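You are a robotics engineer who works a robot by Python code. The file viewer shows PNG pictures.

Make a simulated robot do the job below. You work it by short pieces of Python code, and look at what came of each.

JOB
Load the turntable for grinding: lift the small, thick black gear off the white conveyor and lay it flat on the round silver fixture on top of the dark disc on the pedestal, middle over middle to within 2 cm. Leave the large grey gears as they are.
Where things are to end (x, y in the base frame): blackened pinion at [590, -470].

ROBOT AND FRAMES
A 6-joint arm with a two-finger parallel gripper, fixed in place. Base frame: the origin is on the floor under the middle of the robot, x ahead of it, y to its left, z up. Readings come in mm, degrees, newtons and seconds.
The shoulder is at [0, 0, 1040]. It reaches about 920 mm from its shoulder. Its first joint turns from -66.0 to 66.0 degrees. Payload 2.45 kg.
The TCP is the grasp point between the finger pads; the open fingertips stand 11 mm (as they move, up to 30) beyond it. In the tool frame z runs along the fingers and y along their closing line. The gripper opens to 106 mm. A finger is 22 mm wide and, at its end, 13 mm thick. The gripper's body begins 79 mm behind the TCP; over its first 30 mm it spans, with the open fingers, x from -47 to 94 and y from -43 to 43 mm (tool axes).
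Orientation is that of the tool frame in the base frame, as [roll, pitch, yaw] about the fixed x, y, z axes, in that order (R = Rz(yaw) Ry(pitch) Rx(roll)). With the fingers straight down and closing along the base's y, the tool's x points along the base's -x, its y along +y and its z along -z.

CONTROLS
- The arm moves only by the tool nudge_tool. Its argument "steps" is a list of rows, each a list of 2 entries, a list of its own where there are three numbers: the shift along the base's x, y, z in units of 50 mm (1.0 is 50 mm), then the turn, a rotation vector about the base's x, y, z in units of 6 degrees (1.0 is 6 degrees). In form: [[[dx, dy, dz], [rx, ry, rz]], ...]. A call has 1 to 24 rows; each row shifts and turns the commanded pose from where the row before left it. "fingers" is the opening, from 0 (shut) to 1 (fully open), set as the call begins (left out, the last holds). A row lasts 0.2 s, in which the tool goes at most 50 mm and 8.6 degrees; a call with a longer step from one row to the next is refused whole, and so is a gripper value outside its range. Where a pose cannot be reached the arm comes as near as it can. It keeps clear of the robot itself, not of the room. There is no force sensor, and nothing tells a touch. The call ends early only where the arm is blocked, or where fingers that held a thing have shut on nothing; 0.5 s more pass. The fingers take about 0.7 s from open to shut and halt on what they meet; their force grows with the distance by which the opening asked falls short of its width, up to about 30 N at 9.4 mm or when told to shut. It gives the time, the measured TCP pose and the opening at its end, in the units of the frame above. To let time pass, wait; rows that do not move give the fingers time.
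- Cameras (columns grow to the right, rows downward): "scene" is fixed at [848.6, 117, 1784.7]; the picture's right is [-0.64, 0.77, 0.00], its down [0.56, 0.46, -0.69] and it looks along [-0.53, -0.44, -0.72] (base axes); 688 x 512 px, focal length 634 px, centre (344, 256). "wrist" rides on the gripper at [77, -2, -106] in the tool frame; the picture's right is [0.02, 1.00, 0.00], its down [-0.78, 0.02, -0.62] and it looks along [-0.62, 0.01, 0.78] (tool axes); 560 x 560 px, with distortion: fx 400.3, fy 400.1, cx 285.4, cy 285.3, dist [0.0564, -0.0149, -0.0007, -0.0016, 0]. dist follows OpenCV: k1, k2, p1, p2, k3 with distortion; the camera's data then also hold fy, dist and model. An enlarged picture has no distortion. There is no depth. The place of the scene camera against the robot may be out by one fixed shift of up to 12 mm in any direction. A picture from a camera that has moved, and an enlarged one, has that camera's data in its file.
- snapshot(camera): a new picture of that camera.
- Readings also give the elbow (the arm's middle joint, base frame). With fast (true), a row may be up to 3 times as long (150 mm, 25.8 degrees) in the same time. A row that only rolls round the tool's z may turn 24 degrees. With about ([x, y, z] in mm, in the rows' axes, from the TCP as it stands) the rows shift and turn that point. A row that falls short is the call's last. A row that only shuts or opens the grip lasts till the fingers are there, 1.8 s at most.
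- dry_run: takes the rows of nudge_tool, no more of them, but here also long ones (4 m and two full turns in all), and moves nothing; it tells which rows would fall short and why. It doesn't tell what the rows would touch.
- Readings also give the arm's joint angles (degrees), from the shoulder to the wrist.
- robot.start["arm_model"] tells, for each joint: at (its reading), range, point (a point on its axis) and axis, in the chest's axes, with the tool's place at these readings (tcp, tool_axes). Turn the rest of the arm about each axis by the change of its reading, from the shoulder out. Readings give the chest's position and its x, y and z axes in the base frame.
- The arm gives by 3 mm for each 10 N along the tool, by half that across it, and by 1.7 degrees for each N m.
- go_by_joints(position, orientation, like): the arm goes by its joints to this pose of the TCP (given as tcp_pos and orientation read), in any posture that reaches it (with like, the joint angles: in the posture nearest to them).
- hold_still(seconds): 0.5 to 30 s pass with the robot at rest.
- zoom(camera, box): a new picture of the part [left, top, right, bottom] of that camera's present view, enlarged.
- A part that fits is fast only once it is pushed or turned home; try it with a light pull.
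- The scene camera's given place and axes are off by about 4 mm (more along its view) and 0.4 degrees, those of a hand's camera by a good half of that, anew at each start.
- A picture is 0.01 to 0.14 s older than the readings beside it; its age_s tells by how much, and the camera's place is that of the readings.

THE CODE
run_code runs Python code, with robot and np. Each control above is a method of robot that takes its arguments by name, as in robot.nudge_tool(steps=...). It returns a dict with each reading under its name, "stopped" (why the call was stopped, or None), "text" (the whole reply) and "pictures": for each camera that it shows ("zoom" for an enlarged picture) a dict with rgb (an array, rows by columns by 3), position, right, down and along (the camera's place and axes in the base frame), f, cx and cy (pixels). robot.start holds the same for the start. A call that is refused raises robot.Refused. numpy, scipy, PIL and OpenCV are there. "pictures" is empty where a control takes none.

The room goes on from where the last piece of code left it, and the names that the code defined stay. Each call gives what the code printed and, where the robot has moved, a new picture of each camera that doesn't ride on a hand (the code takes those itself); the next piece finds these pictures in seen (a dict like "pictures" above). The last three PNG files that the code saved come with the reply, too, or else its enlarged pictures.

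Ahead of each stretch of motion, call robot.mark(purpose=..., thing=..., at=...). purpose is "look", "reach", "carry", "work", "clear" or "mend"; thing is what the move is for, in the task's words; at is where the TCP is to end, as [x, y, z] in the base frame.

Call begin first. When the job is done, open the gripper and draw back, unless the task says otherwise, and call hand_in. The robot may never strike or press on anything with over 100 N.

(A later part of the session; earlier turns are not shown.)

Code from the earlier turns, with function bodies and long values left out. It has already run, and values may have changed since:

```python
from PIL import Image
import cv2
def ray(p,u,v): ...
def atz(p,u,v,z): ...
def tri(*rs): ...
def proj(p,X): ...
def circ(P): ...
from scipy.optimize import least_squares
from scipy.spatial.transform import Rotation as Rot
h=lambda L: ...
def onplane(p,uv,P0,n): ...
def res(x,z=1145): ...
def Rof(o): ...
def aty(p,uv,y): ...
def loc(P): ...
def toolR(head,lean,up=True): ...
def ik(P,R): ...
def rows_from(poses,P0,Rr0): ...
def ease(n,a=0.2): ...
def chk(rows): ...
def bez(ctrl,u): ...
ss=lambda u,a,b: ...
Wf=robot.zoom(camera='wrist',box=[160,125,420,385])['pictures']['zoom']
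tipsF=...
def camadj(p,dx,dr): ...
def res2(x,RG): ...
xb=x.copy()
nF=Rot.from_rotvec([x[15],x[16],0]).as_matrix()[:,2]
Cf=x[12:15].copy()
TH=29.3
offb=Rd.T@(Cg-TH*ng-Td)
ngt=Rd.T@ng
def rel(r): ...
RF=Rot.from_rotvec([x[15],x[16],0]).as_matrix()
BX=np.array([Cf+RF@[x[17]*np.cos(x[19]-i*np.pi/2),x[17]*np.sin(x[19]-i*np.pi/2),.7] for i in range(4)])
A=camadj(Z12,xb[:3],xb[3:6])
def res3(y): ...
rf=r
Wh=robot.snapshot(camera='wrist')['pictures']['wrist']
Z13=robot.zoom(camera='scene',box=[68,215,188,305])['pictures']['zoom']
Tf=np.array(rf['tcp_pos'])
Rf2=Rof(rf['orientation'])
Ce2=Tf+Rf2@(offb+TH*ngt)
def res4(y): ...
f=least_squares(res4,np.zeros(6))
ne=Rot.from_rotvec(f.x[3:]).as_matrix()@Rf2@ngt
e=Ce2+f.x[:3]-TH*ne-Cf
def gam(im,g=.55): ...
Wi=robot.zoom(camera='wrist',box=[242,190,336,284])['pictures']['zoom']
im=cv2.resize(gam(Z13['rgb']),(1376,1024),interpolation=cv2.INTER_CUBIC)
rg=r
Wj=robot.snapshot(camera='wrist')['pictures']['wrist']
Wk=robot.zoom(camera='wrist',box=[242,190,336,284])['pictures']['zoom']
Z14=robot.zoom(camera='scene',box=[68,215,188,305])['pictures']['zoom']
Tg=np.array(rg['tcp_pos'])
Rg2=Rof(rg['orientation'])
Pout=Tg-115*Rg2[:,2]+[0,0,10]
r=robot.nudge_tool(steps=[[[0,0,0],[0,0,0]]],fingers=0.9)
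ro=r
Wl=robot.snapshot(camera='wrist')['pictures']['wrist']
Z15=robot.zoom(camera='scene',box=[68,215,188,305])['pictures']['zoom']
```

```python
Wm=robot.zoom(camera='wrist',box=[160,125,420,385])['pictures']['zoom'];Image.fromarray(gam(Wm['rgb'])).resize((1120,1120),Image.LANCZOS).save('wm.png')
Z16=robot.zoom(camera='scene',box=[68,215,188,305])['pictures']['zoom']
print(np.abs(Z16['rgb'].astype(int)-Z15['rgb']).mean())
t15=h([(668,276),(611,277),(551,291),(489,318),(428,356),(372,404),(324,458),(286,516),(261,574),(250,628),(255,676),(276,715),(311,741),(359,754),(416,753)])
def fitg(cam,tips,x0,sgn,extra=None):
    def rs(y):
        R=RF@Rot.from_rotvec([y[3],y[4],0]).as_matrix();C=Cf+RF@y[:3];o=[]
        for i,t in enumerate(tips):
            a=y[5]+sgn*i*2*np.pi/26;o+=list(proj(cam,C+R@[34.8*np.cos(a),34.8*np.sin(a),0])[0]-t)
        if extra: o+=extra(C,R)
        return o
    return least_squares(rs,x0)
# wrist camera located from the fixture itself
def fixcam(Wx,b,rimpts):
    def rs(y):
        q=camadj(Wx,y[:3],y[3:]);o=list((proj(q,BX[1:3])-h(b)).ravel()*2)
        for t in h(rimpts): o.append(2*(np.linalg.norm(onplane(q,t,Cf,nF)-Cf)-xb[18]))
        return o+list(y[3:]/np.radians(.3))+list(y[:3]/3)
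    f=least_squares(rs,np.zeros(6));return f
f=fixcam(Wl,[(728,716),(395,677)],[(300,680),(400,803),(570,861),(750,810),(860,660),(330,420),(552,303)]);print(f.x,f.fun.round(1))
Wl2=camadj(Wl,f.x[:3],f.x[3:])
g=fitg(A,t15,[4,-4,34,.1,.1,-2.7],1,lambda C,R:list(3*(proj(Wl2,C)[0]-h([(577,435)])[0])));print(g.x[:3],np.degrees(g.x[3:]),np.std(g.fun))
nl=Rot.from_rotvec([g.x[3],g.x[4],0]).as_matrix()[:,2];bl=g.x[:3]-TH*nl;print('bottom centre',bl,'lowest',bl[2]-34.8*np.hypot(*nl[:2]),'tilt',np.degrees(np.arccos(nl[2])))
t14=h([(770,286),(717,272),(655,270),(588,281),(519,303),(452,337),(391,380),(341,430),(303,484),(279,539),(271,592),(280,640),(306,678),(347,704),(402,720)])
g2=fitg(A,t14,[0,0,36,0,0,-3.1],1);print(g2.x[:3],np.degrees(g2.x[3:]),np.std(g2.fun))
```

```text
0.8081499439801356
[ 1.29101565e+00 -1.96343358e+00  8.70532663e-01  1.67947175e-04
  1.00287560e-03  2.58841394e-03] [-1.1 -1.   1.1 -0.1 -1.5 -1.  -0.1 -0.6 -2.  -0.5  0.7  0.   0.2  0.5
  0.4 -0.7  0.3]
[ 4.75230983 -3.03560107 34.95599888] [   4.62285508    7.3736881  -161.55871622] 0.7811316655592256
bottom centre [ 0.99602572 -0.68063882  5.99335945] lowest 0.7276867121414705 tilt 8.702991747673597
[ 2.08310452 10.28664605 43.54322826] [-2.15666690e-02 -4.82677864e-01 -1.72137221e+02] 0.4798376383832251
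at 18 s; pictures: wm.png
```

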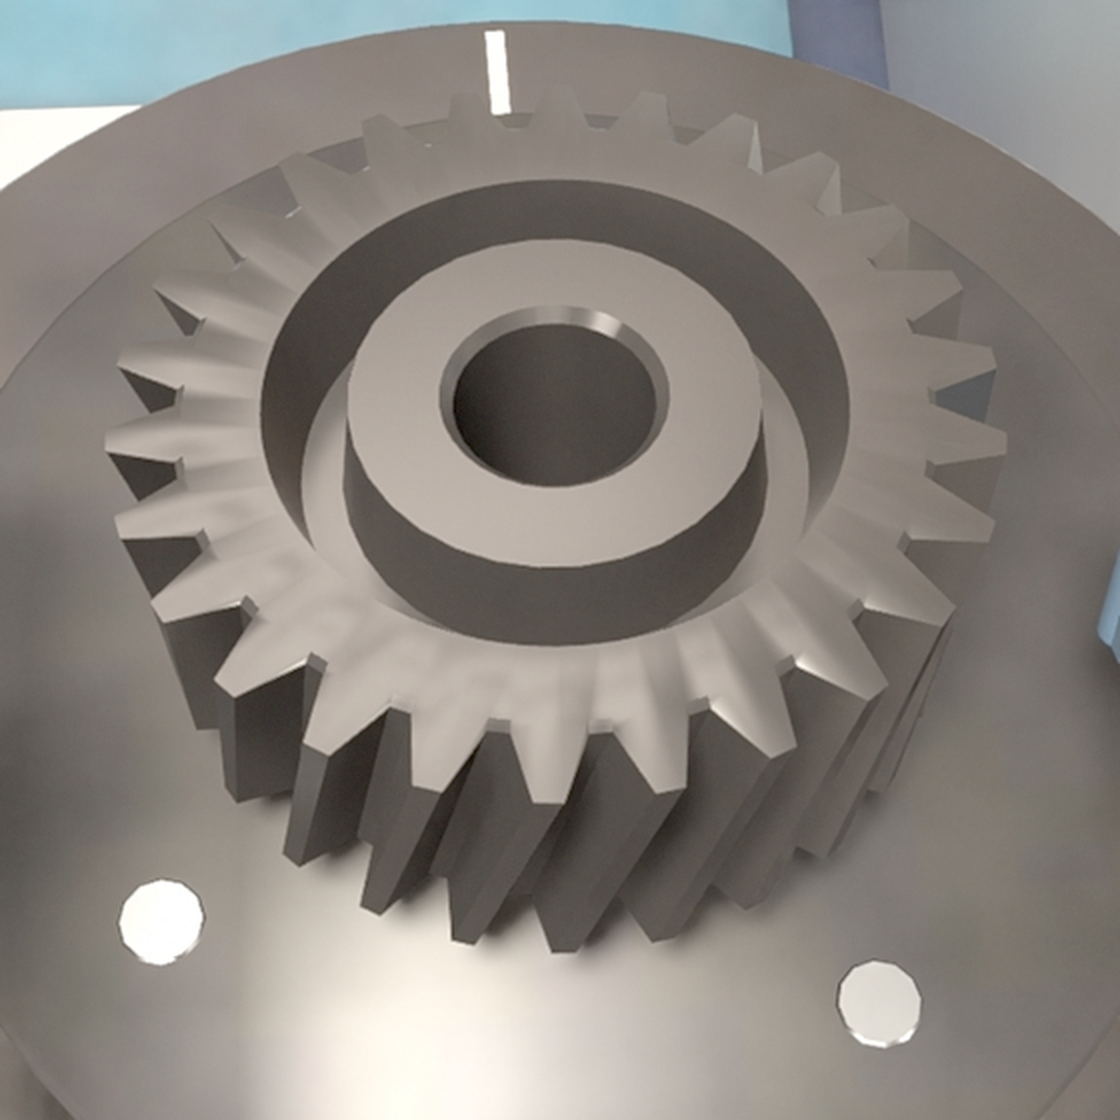

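```python
tm=h([(560,85),(652,93),(742,116),(826,155),(898,210),(955,279),(993,358),(1006,443),(992,532),(947,617),(876,691),(783,752),(669,790),(549,802),(429,789),(316,749),(224,688),(157,611),(117,527),(106,440),(120,356),(160,276),(218,210),(292,155),(374,117),(465,92)])
bm=h([(880,1001),(162,920)])
def both(Wx,tips,bpx,ts,cs,y0,rimx):
    def rs(y):
        R=RF@Rot.from_rotvec([y[3],y[4],0]).as_matrix();C=Cf+RF@y[:3];o=[]
        q=camadj(Wx,y[6:9],y[9:12])
        for i,t in enumerate(tips):
            a=y[5]-i*2*np.pi/26;o+=list(proj(q,C+R@[34.8*np.cos(a),34.8*np.sin(a),0])[0]-t)
        o+=list(2*(proj(q,BX[1:3])-bpx).ravel())
        for t in ts:o.append(3*(np.linalg.norm(onplane(A,t,C,R[:,2])-C)-34.8))
        o+=list(2*(proj(A,C)[0]-cs))
        for t in rimx:o.append(3*(np.linalg.norm(onplane(q,t,Cf,nF)-Cf)-xb[18]))
        return o+list(y[6:9]/3)+list(y[9:12]/np.radians(.3))
    f=least_squares(rs,y0);y=f.x
    n=Rot.from_rotvec([y[3],y[4],0]).as_matrix()[:,2];b=y[:3]-TH*n
    print('top',y[:3].round(2),'bottom',b.round(2),'lowest',round(b[2]-34.8*np.hypot(*n[:2]),2),'tilt',np.degrees(np.arccos(n[2])).round(2),'toward',np.degrees(np.arctan2(n[1],n[0])).round(),'cam',y[6:9].round(1),np.degrees(y[9:]).round(2),'rms',np.std(f.fun).round(2))
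    return y
def conv(P1,P2,pts): return [proj(P2,(lambda o,d:o+100*d)(*ray(P1,*t)))[0] for t in pts]
y0=[4,-3,35,.08,.12,np.radians(-50),0,0,0,0,0,0]
yt=both(Wm,tm,bm,t15,h([(512,506)])[0],y0,conv(Wl,Wm,h([(300,680),(400,803),(570,861),(750,810),(860,660)]))+h([(500,114),(0,388),(1120,410)]))
Wfj=dict(Wj);[Wfj.pop(k,None) for k in('dist','fy')];Wfj.update({k:Wf[k] for k in('f','cx','cy')})
yh=both(Wfj,tipsF,np.array(conv(Wj,Wfj,h([(723,722.5),(387.5,685.5)]))),t14,h([(557,487)])[0],y0,conv(Wj,Wfj,h([(350,781),(430,838),(560,870),(690,847),(790,783)])))
```

```text
top [ 4.65 -2.87 35.39] bottom [ 0.97 -0.4   6.43] lowest 1.16 tilt 8.7 toward -34.0 cam [ 2.6 -3.4  0.7] [0.54 0.42 0.05] rms 1.03
top [-0.04  0.37 35.98] bottom [-0.31  0.51  6.68] lowest 6.32 tilt 0.59 toward -27.0 cam [ 2.4 -3.2  1. ] [ 0.44  0.38 -0.08] rms 0.71
at 18 s; pictures: none, as the robot has not moved
```

```python
def tooladj(rr,cam,y):
    T=np.array(rr['tcp_pos']);R=Rof(rr['orientation']);Rr=Rot.from_rotvec(y[9:12]).as_matrix()
    return cam['position']+y[6:9]+Rr@(T-cam['position']),Rr@R
def gearpose(y):
    R=RF@Rot.from_rotvec([y[3],y[4],0]).as_matrix();return Cf+RF@y[:3],R[:,2]
Ta,Ra=tooladj(ro,Wm,yt);Ct,nt=gearpose(yt)
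want=offb+18*ngt;have=Ra.T@(Ct-(TH-18)*nt-Ta);dv=Ra@(have-want);print(want,have,dv,Ra.T@nt)
dv=dv-0.8*Ra[:,2]
To=np.array(ro['tcp_pos'])
robot.mark(purpose='mend',thing='small, thick black gear',at=(To+dv).round(1).tolist())
r=robot.nudge_tool(steps=[[(dv/100).tolist(),[0,0,0]]]*2,fingers=0.75);print(r['text'],To+dv)
r=robot.nudge_tool(steps=[[[0,0,0],[0,0,0]]],fingers=0.55);print(r['text']);r2=r
def look(tag):
    Wx=robot.snapshot(camera='wrist')['pictures']['wrist']
    Wz=robot.zoom(camera='wrist',box=[130,140,450,460])['pictures']['zoom'];Image.fromarray(gam(Wz['rgb'])).resize((1120,1120),Image.LANCZOS).save('wz'+tag+'.png')
    Zs=robot.zoom(camera='scene',box=[68,215,188,305])['pictures']['zoom'];Image.fromarray(gam(Zs['rgb'])).resize((1376,1024),Image.LANCZOS).save('zs'+tag+'.png')
    return Wx,Wz,Zs
L1=look('1')
```

```text
[-0.53319756  0.21061008 14.1798916 ] [ 7.57300689e-04 -2.42866641e-01  1.89705091e+01] [ 2.81830714 -2.76312592 -2.80411219] [ 0.92306825 -0.03353472 -0.38317155]
t: 19.2
tcp_pos: [595.9, -466.2, 1172.9]
orientation: [177.2, -48.9, -47.7]
finger_gap: 78.8
joint angles: [34.1, 41.9, 0.0, 80.1, -18.9, 44.0, -157.0]
elbow: [174.9, -115.3, 1273.3]
joints allow a turn about the tool's z of: [330.0, -10.0]
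chest position: [0.8, 0.9, 1040.0]
chest axes: [[1.0, 0.0, 0.0], [0.0, 1.0, 0.0], [0.0, 0.0, 1.0]] [ 595.74540115 -465.79673192 1172.22825776]
t: 19.8
tcp_pos: [595.5, -466.5, 1172.9]
orientation: [177.1, -48.8, -47.6]
finger_gap: 70.4
joint angles: [34.2, 41.9, 0.0, 80.1, -18.9, 44.0, -157.1]
elbow: [170.0, -117.3, 1274.2]
joints allow a turn about the tool's z of: [330.0, -10.0]
chest position: [0.8, 0.9, 1040.0]
chest axes: [[1.0, 0.0, 0.0], [0.0, 1.0, 0.0], [0.0, 0.0, 1.0]]
at 20 s; pictures: scene, wz1.png, zs1.png
```

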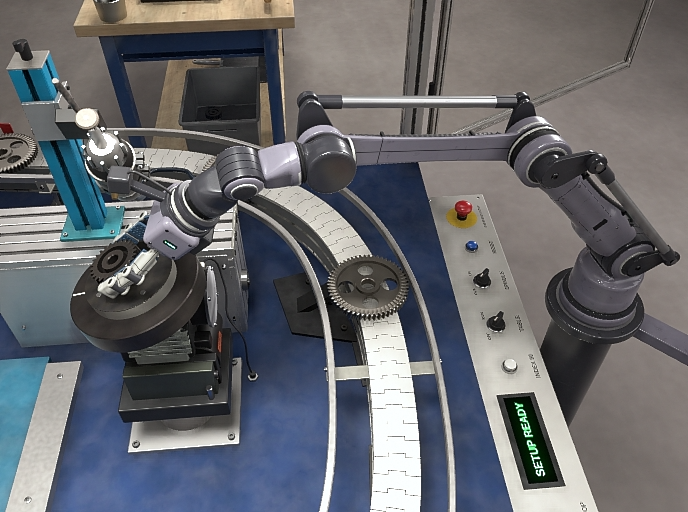

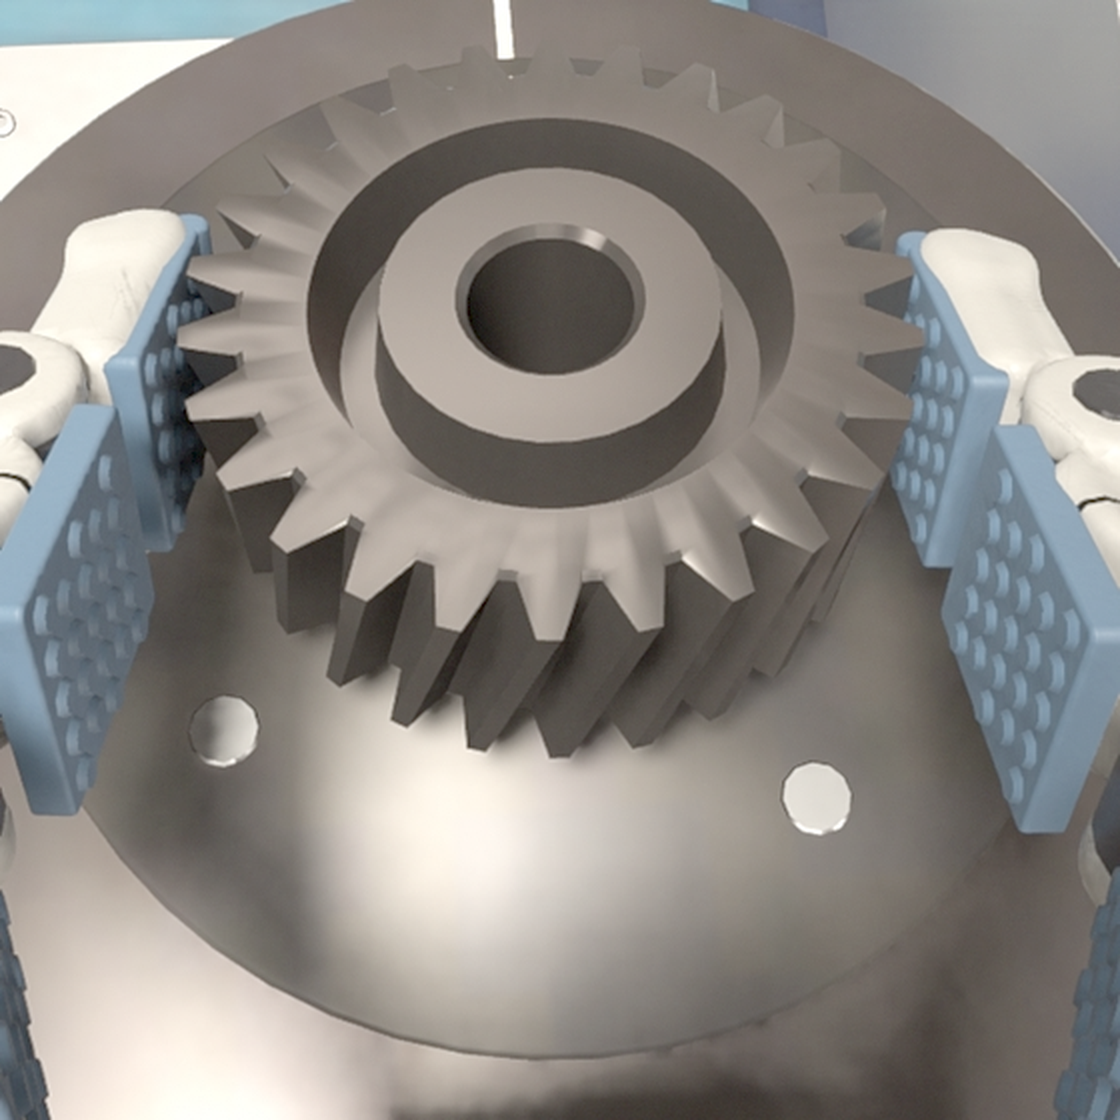

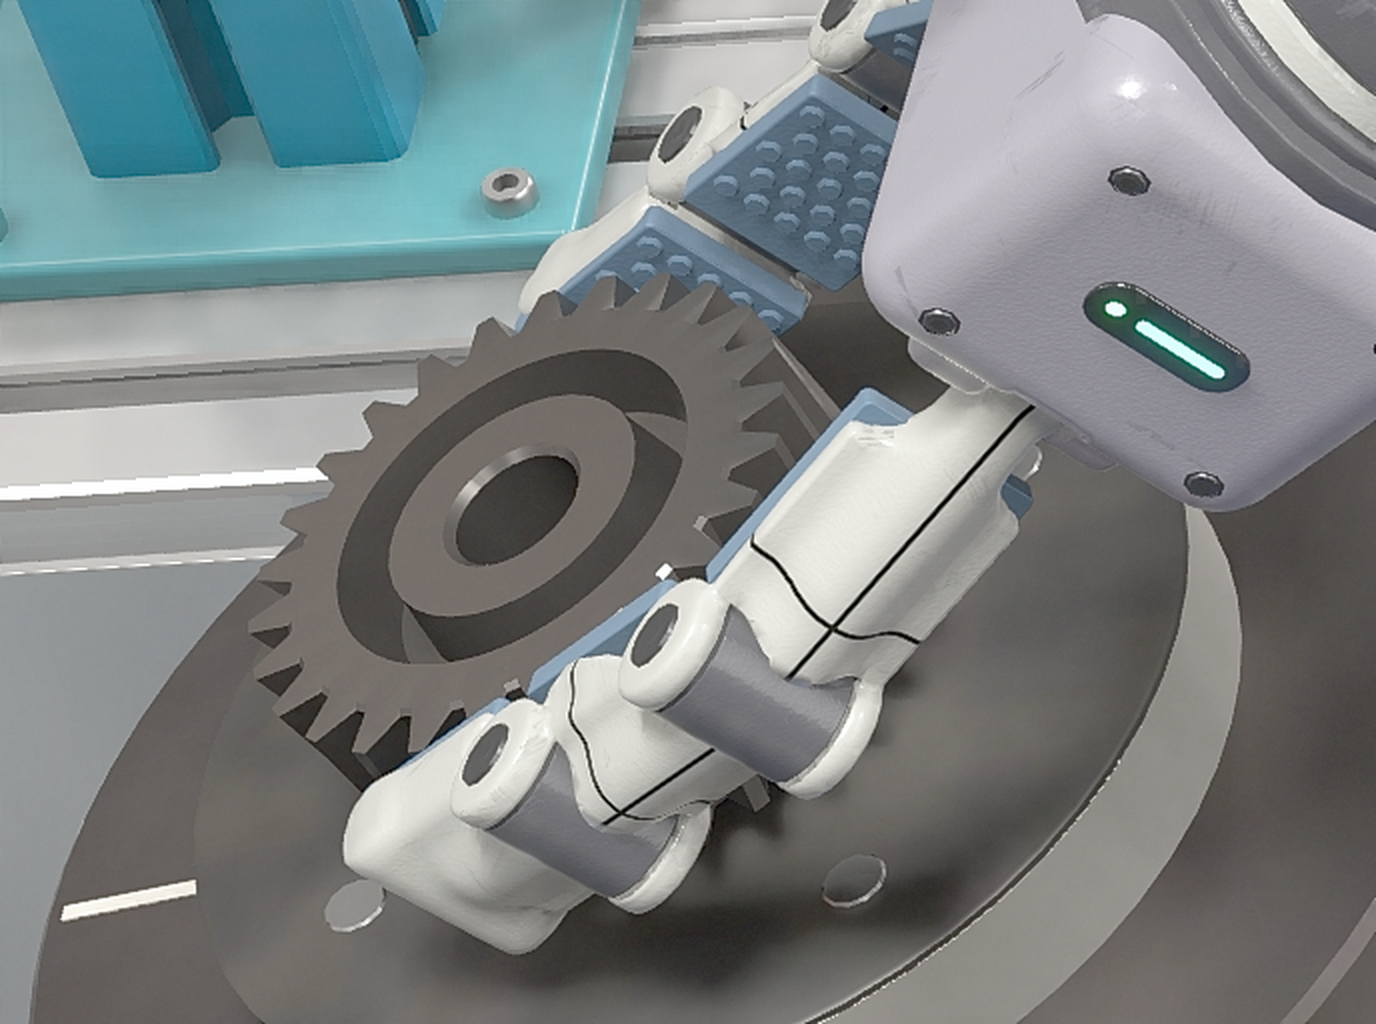

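```python
t1=h([(553,42),(627,47),(701,66),(769,99),(829,146),(879,203),(911,267),(922,339),(911,412),(876,483),(820,546),(743,596),(651,628),(549,640),(448,628),(354,595),(278,546),(222,482),(189,411),(179,336),(190,266),(219,201),(267,145),(329,99),(401,66),(476,47)])
y1=both(L1[1],t1,h([(816,796),(224,731)]),[(u-.4,v-.3) for u,v in t15],h([(511,505)])[0],y0,h([(150,889),(300,998),(550,1058),(800,1000),(950,885),(505,59),(165,207)]))
Ta,Ra=tooladj(r2,L1[1],y1);C1,n1=gearpose(y1)
offb2=Ra.T@(C1-TH*n1-Ta);ngt2=Ra.T@n1;print(offb2,ngt2)
dn=np.array([np.cos(np.radians(-43)),np.sin(np.radians(-43)),0])
def gn(deg): return RF@(np.array([0,0,np.cos(np.radians(deg))])+dn*np.sin(np.radians(deg)))
ntar=gn(-3.5);btar=Cf+RF@(-0.4*dn+[0,0,6.5+2.5])
ax=np.cross(n1,ntar);rv=ax/np.linalg.norm(ax)*np.arcsin(np.linalg.norm(ax));print(np.degrees(rv))
b1=C1-TH*n1;path=[]
for u in ease(7,.3):
    R=Rot.from_rotvec(rv*u).as_matrix()@Ra;path.append((b1+(btar-b1)*u**.6-R@offb2,R))
rows=rows_from(path,Ta,Ra)
Pn,Rn=path[-1]
for p in [(-47,0,-79),(-47,0,-109),(-11,40,26),(-11,-40,26)]: print(p,(RF.T@(Pn+Rn@p-Cf)).round(1))
print(ik(Pn,Rn));d=robot.dry_run(steps=rows)['text'];print(d);assert 'every row' in d
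T2=np.array(r2['tcp_pos'])
robot.mark(purpose='mend',thing='small, thick black gear',at=(T2+Pn-Ta).round(1).tolist())
r=robot.nudge_tool(steps=rows);print(r['text'],T2+Pn-Ta);r3=r
L2=look('2')
```

```text
top [ 4.67 -3.02 35.53] bottom [ 1.05 -0.43  6.57] lowest 1.28 tilt 8.73 toward -36.0 cam [ 3.8 -1.   1.4] [ 0.13  0.59 -0.08] rms 0.88
[-18.03311218   1.34477159  23.0343419 ] [ 0.92461833 -0.02223019 -0.38024566]
[-7.47875808 -9.65583673 -0.13999898]
(-47, 0, -79) [-67.5  82.2  14.6]
(-47, 0, -109) [-85.9 103.7  24.3]
(-11, 40, 26) [-26.8 -28.6  13.5]
(-11, -40, 26) [34.5 22.8 15.9]
(array([  34. ,   33.8,   92.4,  -25.8,   33.4, -149.5]), 523)
every row is in reach
t: 22.2
tcp_pos: [589.9, -462.1, 1173.5]
orientation: [-178.6, -60.6, -51.2]
finger_gap: 69.8
joint angles: [34.1, 33.0, 0.0, 93.5, -25.6, 32.9, -149.6]
elbow: [141.1, -96.0, 1301.1]
joints allow a turn about the tool's z of: [320.0, -20.0]
chest position: [0.9, 0.8, 1040.0]
chest axes: [[1.0, 0.0, -0.0001], [0.0, 1.0, 0.0001], [0.0001, -0.0001, 1.0]] [ 589.8094515  -462.46503626 1173.94280399]
at 22 s; pictures: scene, wz2.png, zs2.png
```

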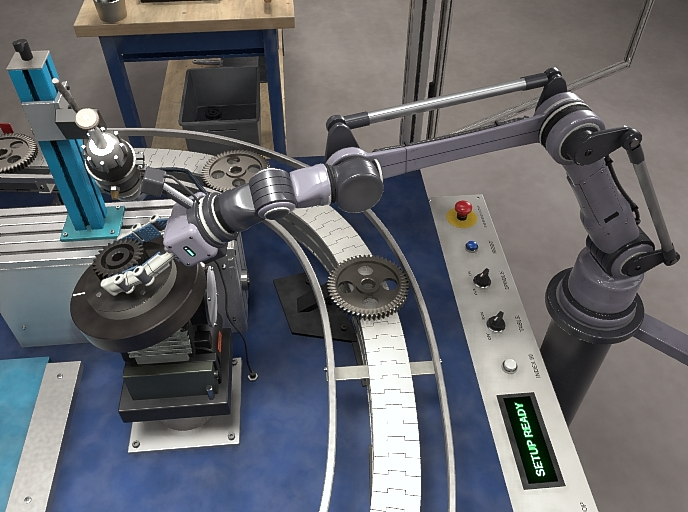

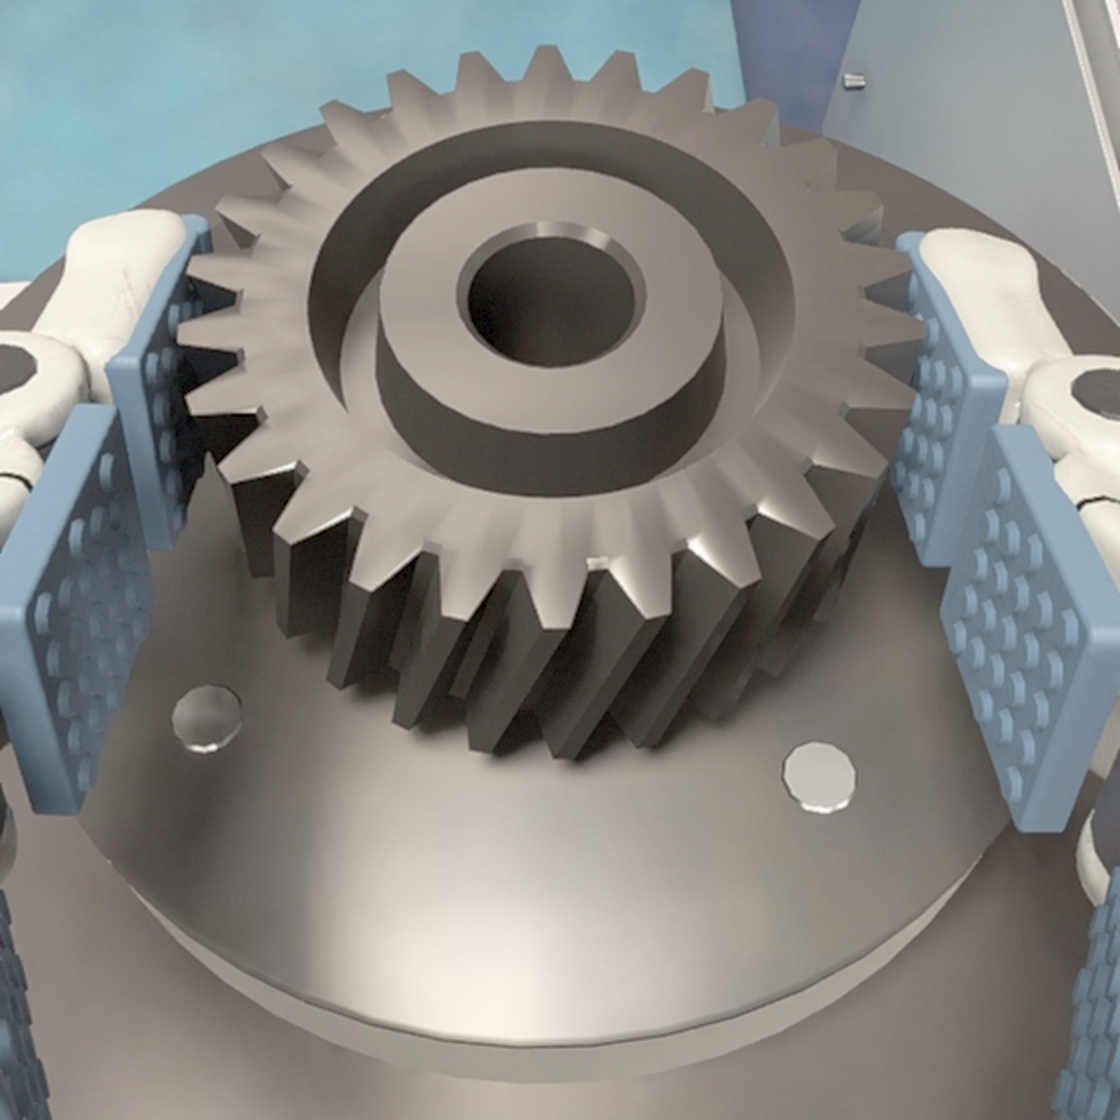

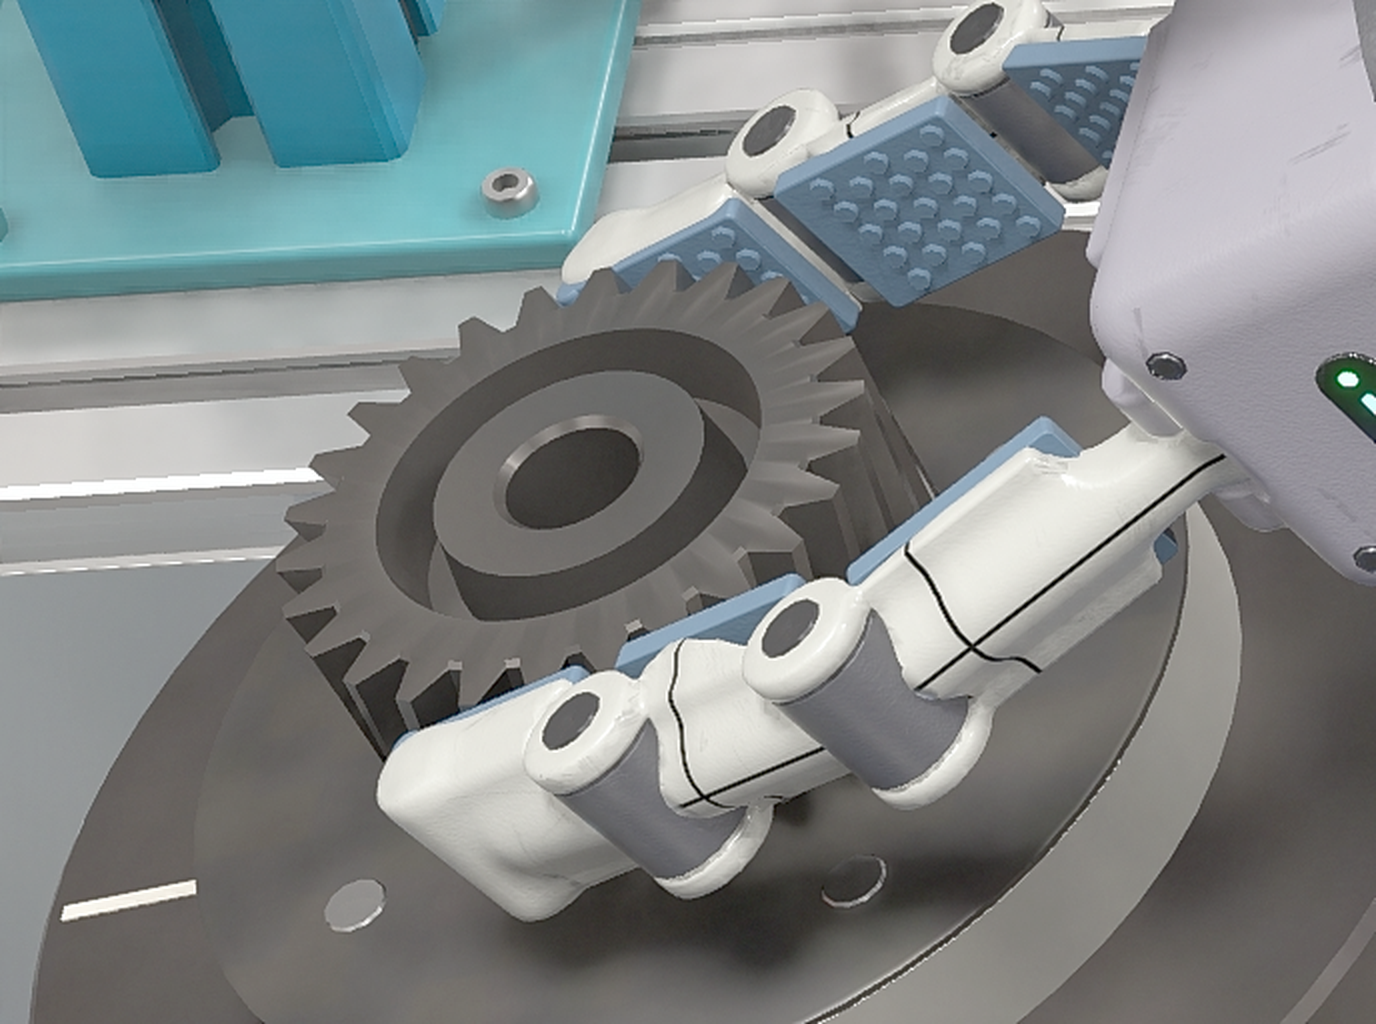

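```python
t2=h([(547,45),(623,51),(699,69),(767,102),(828,146),(878,200),(910,261),(923,330),(913,401),(881,470),(826,533),(750,584),(659,616),(556,629),(453,618),(359,588),(281,539),(223,477),(188,406),(178,334),(188,266),(217,203),(263,149),(325,104),(395,71),(470,52)])
s2=h([(729,263),(667,262),(601,269),(533,289),(466,321),(404,362),(351,409),(311,462),(287,516),(277,567),(284,613),(307,652),(346,682),(399,699),(462,703),(781,277),(823,306),(852,345),(865,388)])
y2=both(L2[1],t2,h([(820,775),(208,717)]),s2,h([(568,471)])[0],y0,h([(108,861),(300,995),(550,1043),(800,987),(980,858)]))
```

```text
top [-2.03  0.66 36.77] bottom [-1.21  0.47  7.49] lowest 6.48 tilt 1.66 toward 167.0 cam [ 2.8 -3.   0.7] [ 0.33  0.5  -0.03] rms 0.83
at 22 s; pictures: none, as the robot has not moved
```

```python
def plan(rr,cam,y,ntar,btar,n=3):
    Ta,Ra=tooladj(rr,cam,y);C1,n1=gearpose(y);b1=C1-TH*n1;ob=Ra.T@(b1-Ta)
    rv=np.cross(n1,ntar);path=[]
    for u in np.arange(1,n+1)/n:
        R=Rot.from_rotvec(rv*min(1,u*1.5)).as_matrix()@Ra
        d=btar-b1;dz=(d@nF)*nF
        path.append((b1+(d-dz)*min(1,u*1.5)+dz*u**2-R@ob,R))
    return rows_from(path,Ta,Ra),np.array(rr['tcp_pos'])+path[-1][0]-Ta
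rows,Pe=plan(r3,L2[1],y2,gn(-3.2),Cf+RF@[-0.15,0.25,6.0])
robot.mark(purpose='mend',thing='small, thick black gear',at=Pe.round(1).tolist())
r=robot.nudge_tool(steps=rows);print(r['text'],Pe);r4=r
L3=look('3')
def track(I0,I1,pts,win=15):
    g=lambda I:cv2.cvtColor(gam(I),cv2.COLOR_RGB2GRAY)
    p,st,e=cv2.calcOpticalFlowPyrLK(g(I0),g(I1),np.float32(pts).reshape(-1,1,2),None,winSize=(win,win),maxLevel=2)
    return p[:,0]
print((track(L2[1]['rgb'],L3[1]['rgb'],h([(820,775),(208,717)]),41)*2+.5),(track(L2[2]['rgb'],L3[2]['rgb'],h([(568,471)]),81)*2+.5))
print(((track(L2[1]['rgb'],L3[1]['rgb'],t2)-t2)*2).round(1).tolist())
```

```text
t: 23.0
tcp_pos: [591.1, -461.2, 1172.0]
orientation: [-179.6, -62.4, -50.4]
finger_gap: 69.8
joint angles: [33.7, 32.6, 0.0, 95.1, -28.1, 31.7, -147.7]
elbow: [138.4, -93.0, 1303.9]
joints allow a turn about the tool's z of: [320.0, -20.0]
chest position: [0.9, 0.8, 1040.0]
chest axes: [[1.0, 0.0, -0.0001], [0.0, 1.0, 0.0001], [0.0001, -0.0001, 1.0]] [ 590.3812526  -461.28697896 1171.53764968]
[[833.3043  773.7595 ]
 [216.36412 715.4963 ]] [[570.18787 480.88187]]
[[0.0, 0.3], [0.3, -0.4], [-0.2, 0.1], [0.6, -3.2], [-0.1, 13.4], [0.2, -0.4], [-0.2, 0.1], [-0.1, 0.1], [-0.1, -0.1], [-0.1, 0.1], [0.3, -0.0], [0.3, 0.1], [0.2, 0.1], [0.0, 0.3], [-0.2, 0.2], [-0.0, 0.3], [0.1, 0.1], [0.0, -0.1], [-0.0, -0.0], [-0.2, -0.1], [0.1, -0.0], [-0.8, -0.5], [4.4, 5.1], [0.5, -0.0], [0.5, 0.2], [0.2, -0.1]]
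at 23 s; pictures: scene, wz3.png, zs3.png
```

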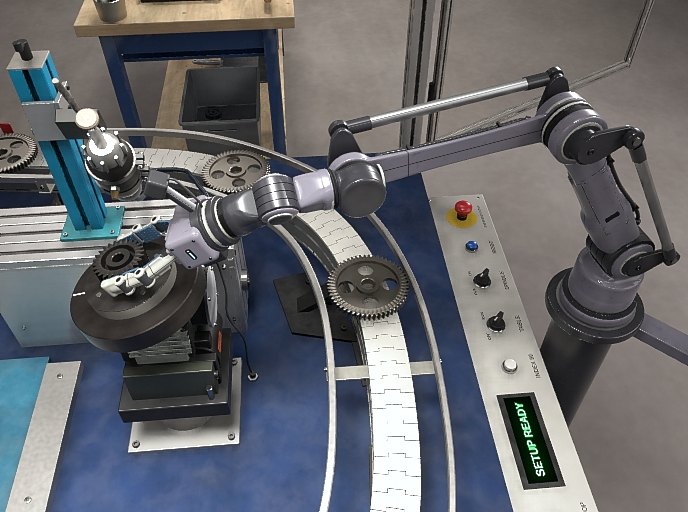

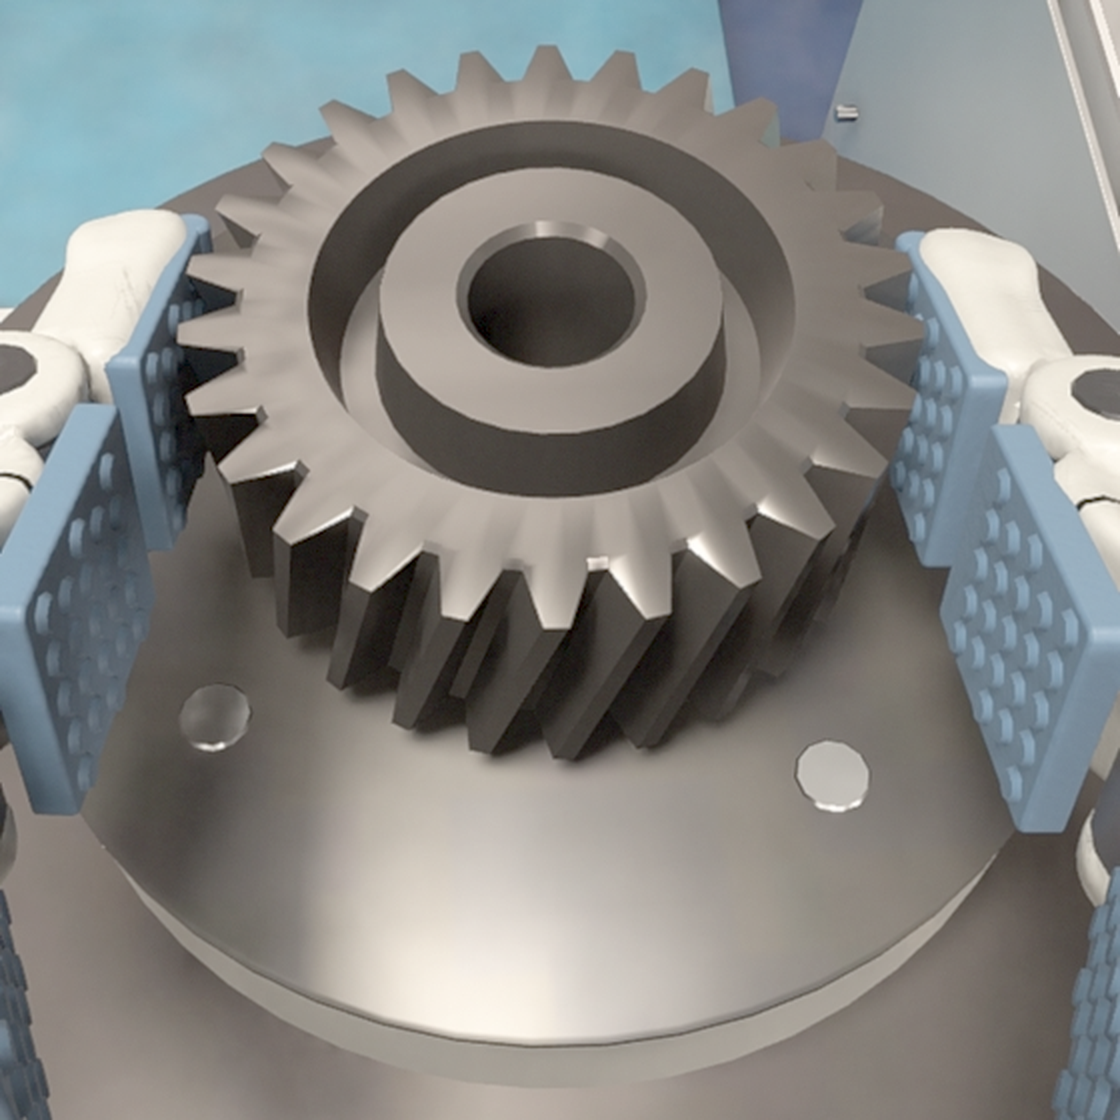

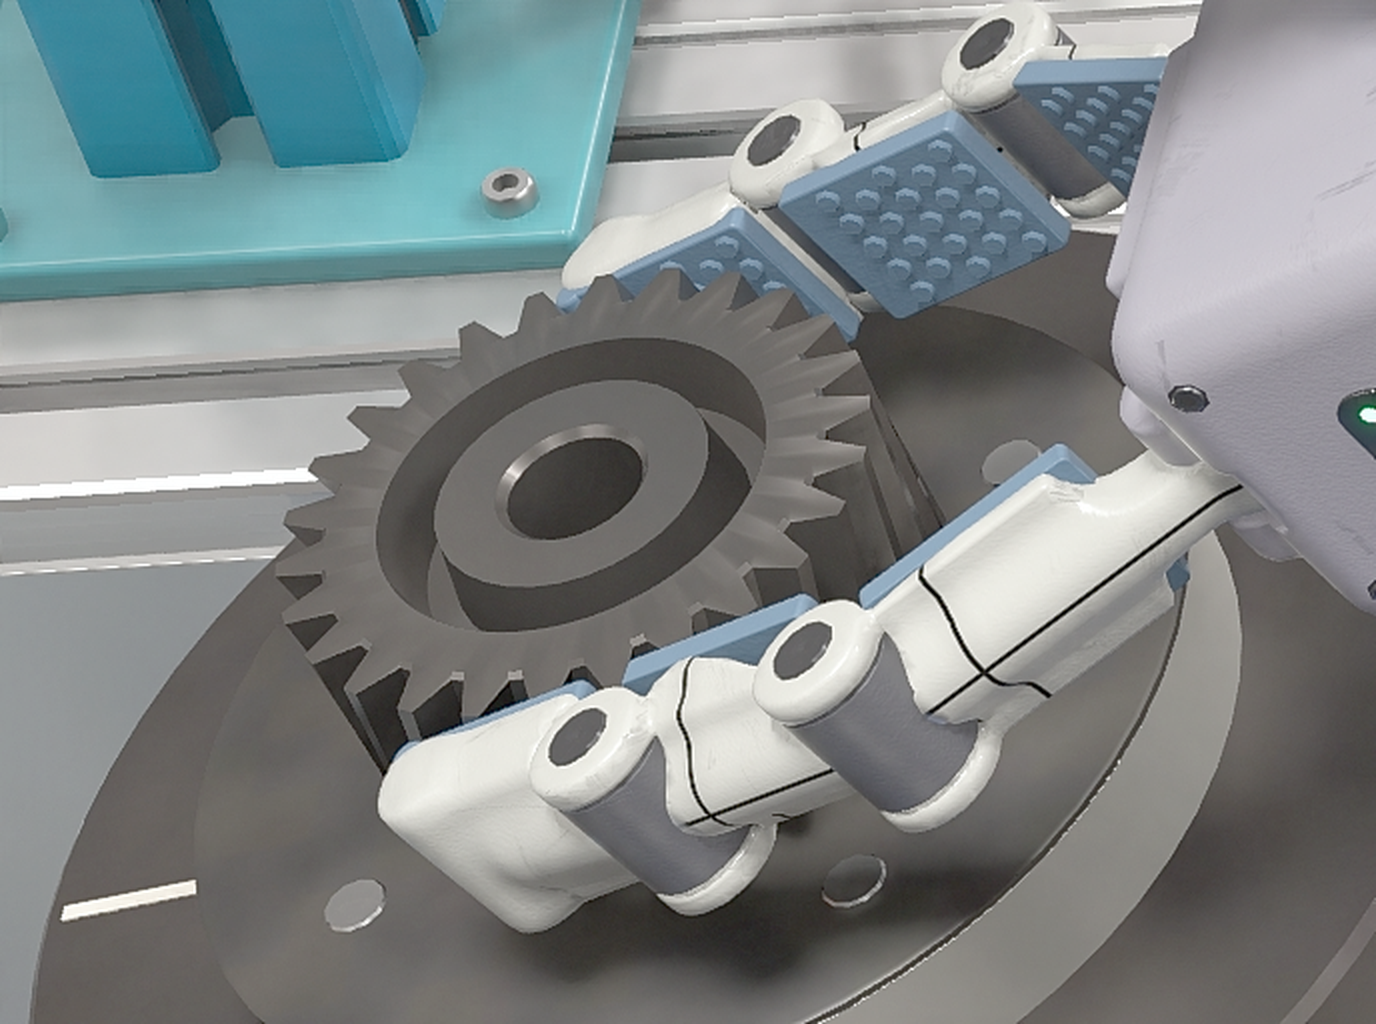

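```python
s3=track(L2[2]['rgb'],L3[2]['rgb'],s2,21);print(((s3-s2)*2).round().tolist())
s3=h([(733,270),(671,268),(604,276),(535,295),(467,325),(404,366),(351,414),(311,467),(286,521),(276,572),(284,620),(307,660),(347,691),(402,709),(465,714),(786,288),(828,318),(857,358),(870,401)])
y3=both(L3[1],t2,h([(833,774),(215,716)]),s3,h([(571,481)])[0],y0,h([(102,846),(300,994),(550,1043),(800,991),(995,853)]))
```

```text
[[3.0, 9.0], [2.0, 8.0], [1.0, 7.0], [1.0, 4.0], [0.0, 5.0], [-1.0, 0.0], [-1.0, 3.0], [-2.0, 1.0], [-2.0, 4.0], [-1.0, 1.0], [-0.0, 6.0], [0.0, 8.0], [1.0, 9.0], [2.0, 10.0], [3.0, 12.0], [3.0, 10.0], [5.0, 13.0], [5.0, 13.0], [5.0, 15.0]]
top [-1.37  1.95 36.45] bottom [-0.3   1.    7.18] lowest 5.48 tilt 2.81 toward 139.0 cam [ 3.6 -3.1  1.3] [ 0.48  0.59 -0.23] rms 0.84
at 23 s; pictures: none, as the robot has not moved
```

```python
dv=RF@np.array([0.0,-0.4,-1.0])
r=robot.nudge_tool(steps=[[(dv/50).tolist(),[0,0,0]]]);print(r['text']);r5=r
L4=look('4')
b3=h([(833,774),(215,716)]);c3=h([(571,481)])
print(((track(L3[1]['rgb'],L4[1]['rgb'],b3,51)-b3)*2),((track(L3[2]['rgb'],L4[2]['rgb'],c3,101)-c3)*2))
C3,n3=gearpose(y3);print('if free',(proj(A,C3+dv)-proj(A,C3))*2)
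```

```text
t: 24.1
tcp_pos: [591.0, -461.4, 1171.8]
orientation: [-179.8, -62.5, -50.2]
finger_gap: 69.8
joint angles: [33.7, 32.5, 0.0, 95.5, -28.3, 31.5, -147.6]
elbow: [138.4, -93.0, 1303.9]
joints allow a turn about the tool's z of: [320.0, -20.0]
chest position: [0.7, 0.9, 1040.0]
chest axes: [[1.0, 0.0, 0.0001], [0.0, 1.0, 0.0], [-0.0001, 0.0, 1.0]]
[[-0.42803955 -3.17993164]
 [-4.05973816 -3.42877197]] [[4.2298584 2.9359436]]
if free [[1.90979038 4.29930923]]
at 24 s; pictures: scene, wz4.png, zs4.png
```

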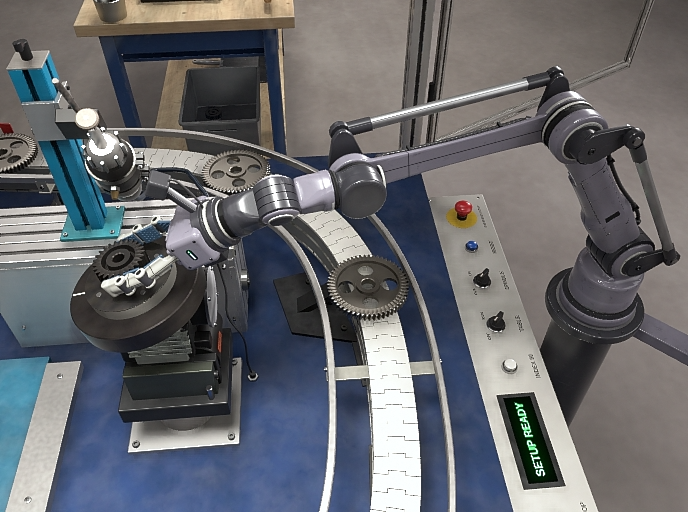

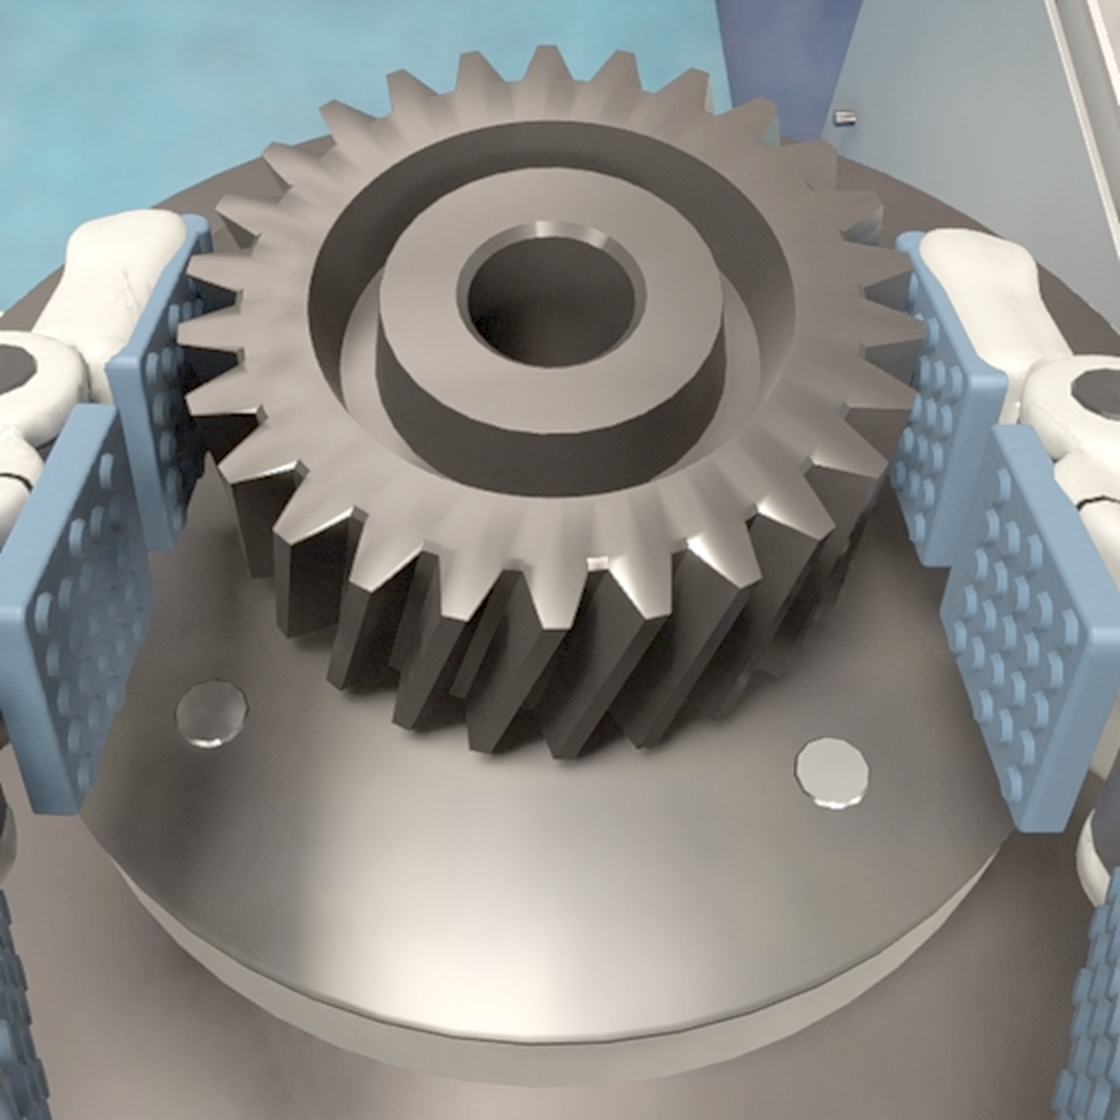

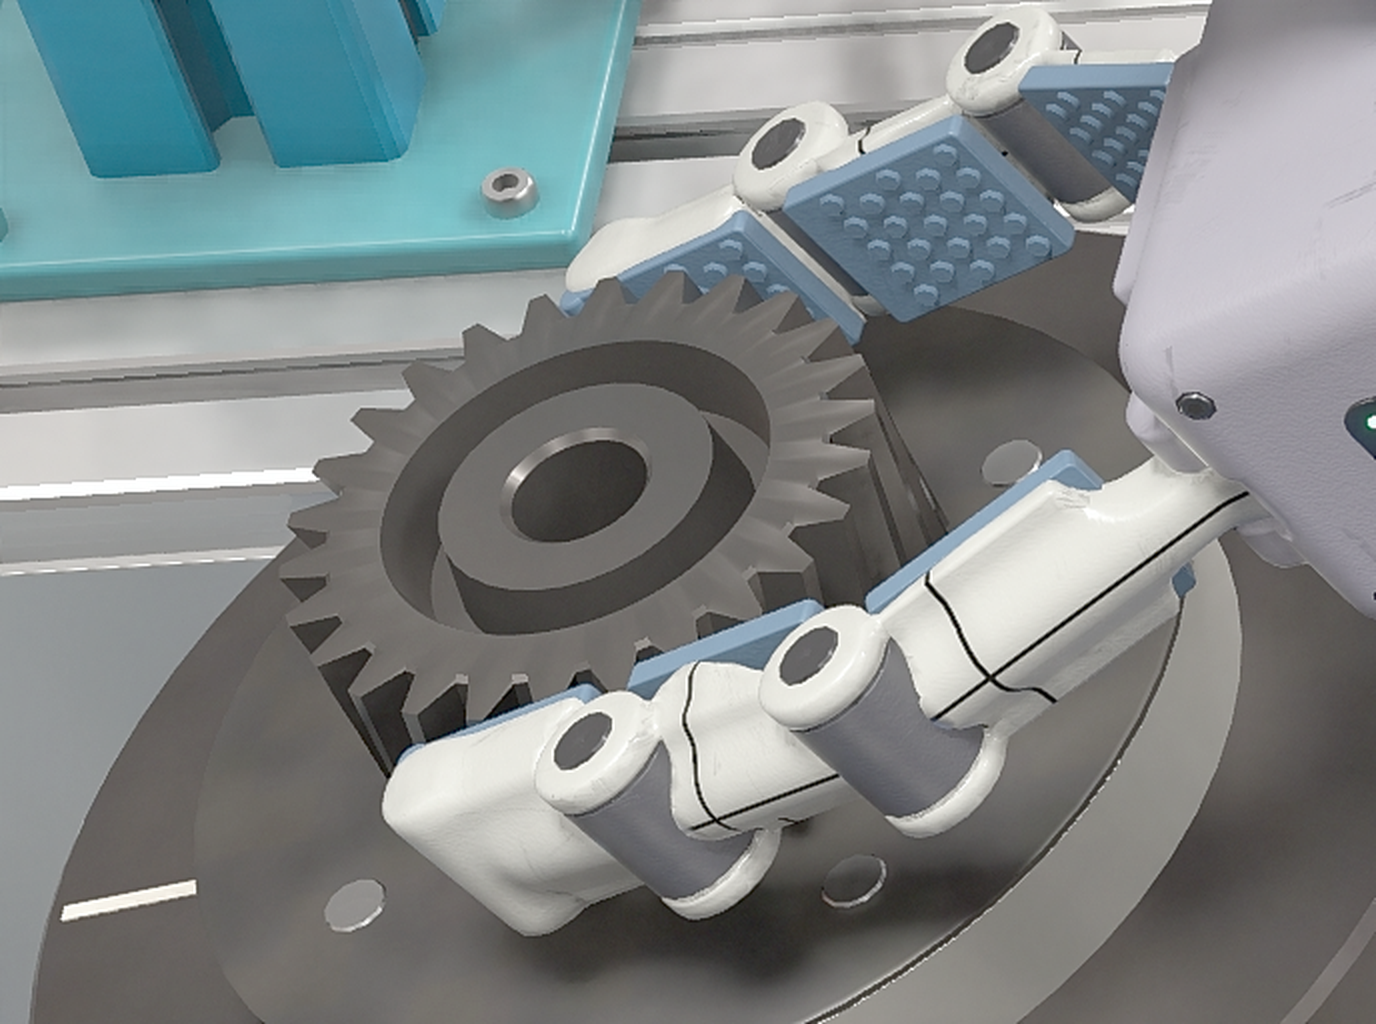

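```python
T5=np.array(r5['tcp_pos']);R5=Rof(r5['orientation'])
Pout=T5-105*R5[:,2]+[0,0,35]
robot.mark(purpose='clear',thing='small, thick black gear',at=Pout.round(1).tolist())
Z0=[[[0,0,0],[0,0,0]]]
c4=h([(575.2,484)])
r=robot.nudge_tool(steps=Z0,fingers=0.645);print(r['t'],r['tcp_pos'],r['finger_gap'])
Zs=robot.zoom(camera='scene',box=[68,215,188,305])['pictures']['zoom'];print((track(L4[2]['rgb'],Zs['rgb'],c4,101)-c4)*2)
r=robot.nudge_tool(steps=Z0*2,fingers=0.69);print(r['t'],r['tcp_pos'],r['finger_gap']);r6=r
L5=look('5');print((track(L4[2]['rgb'],L5[2]['rgb'],c4,101)-c4)*2)
```

```text
24.7 [590.9, -461.5, 1171.4] 69.3
[[ 0.69819336 -1.78747559]]
25.4 [590.2, -462.0, 1170.5] 72.3
[[ 0.53669434 -3.078125  ]]
at 25 s; pictures: scene, wz5.png, zs5.png
```

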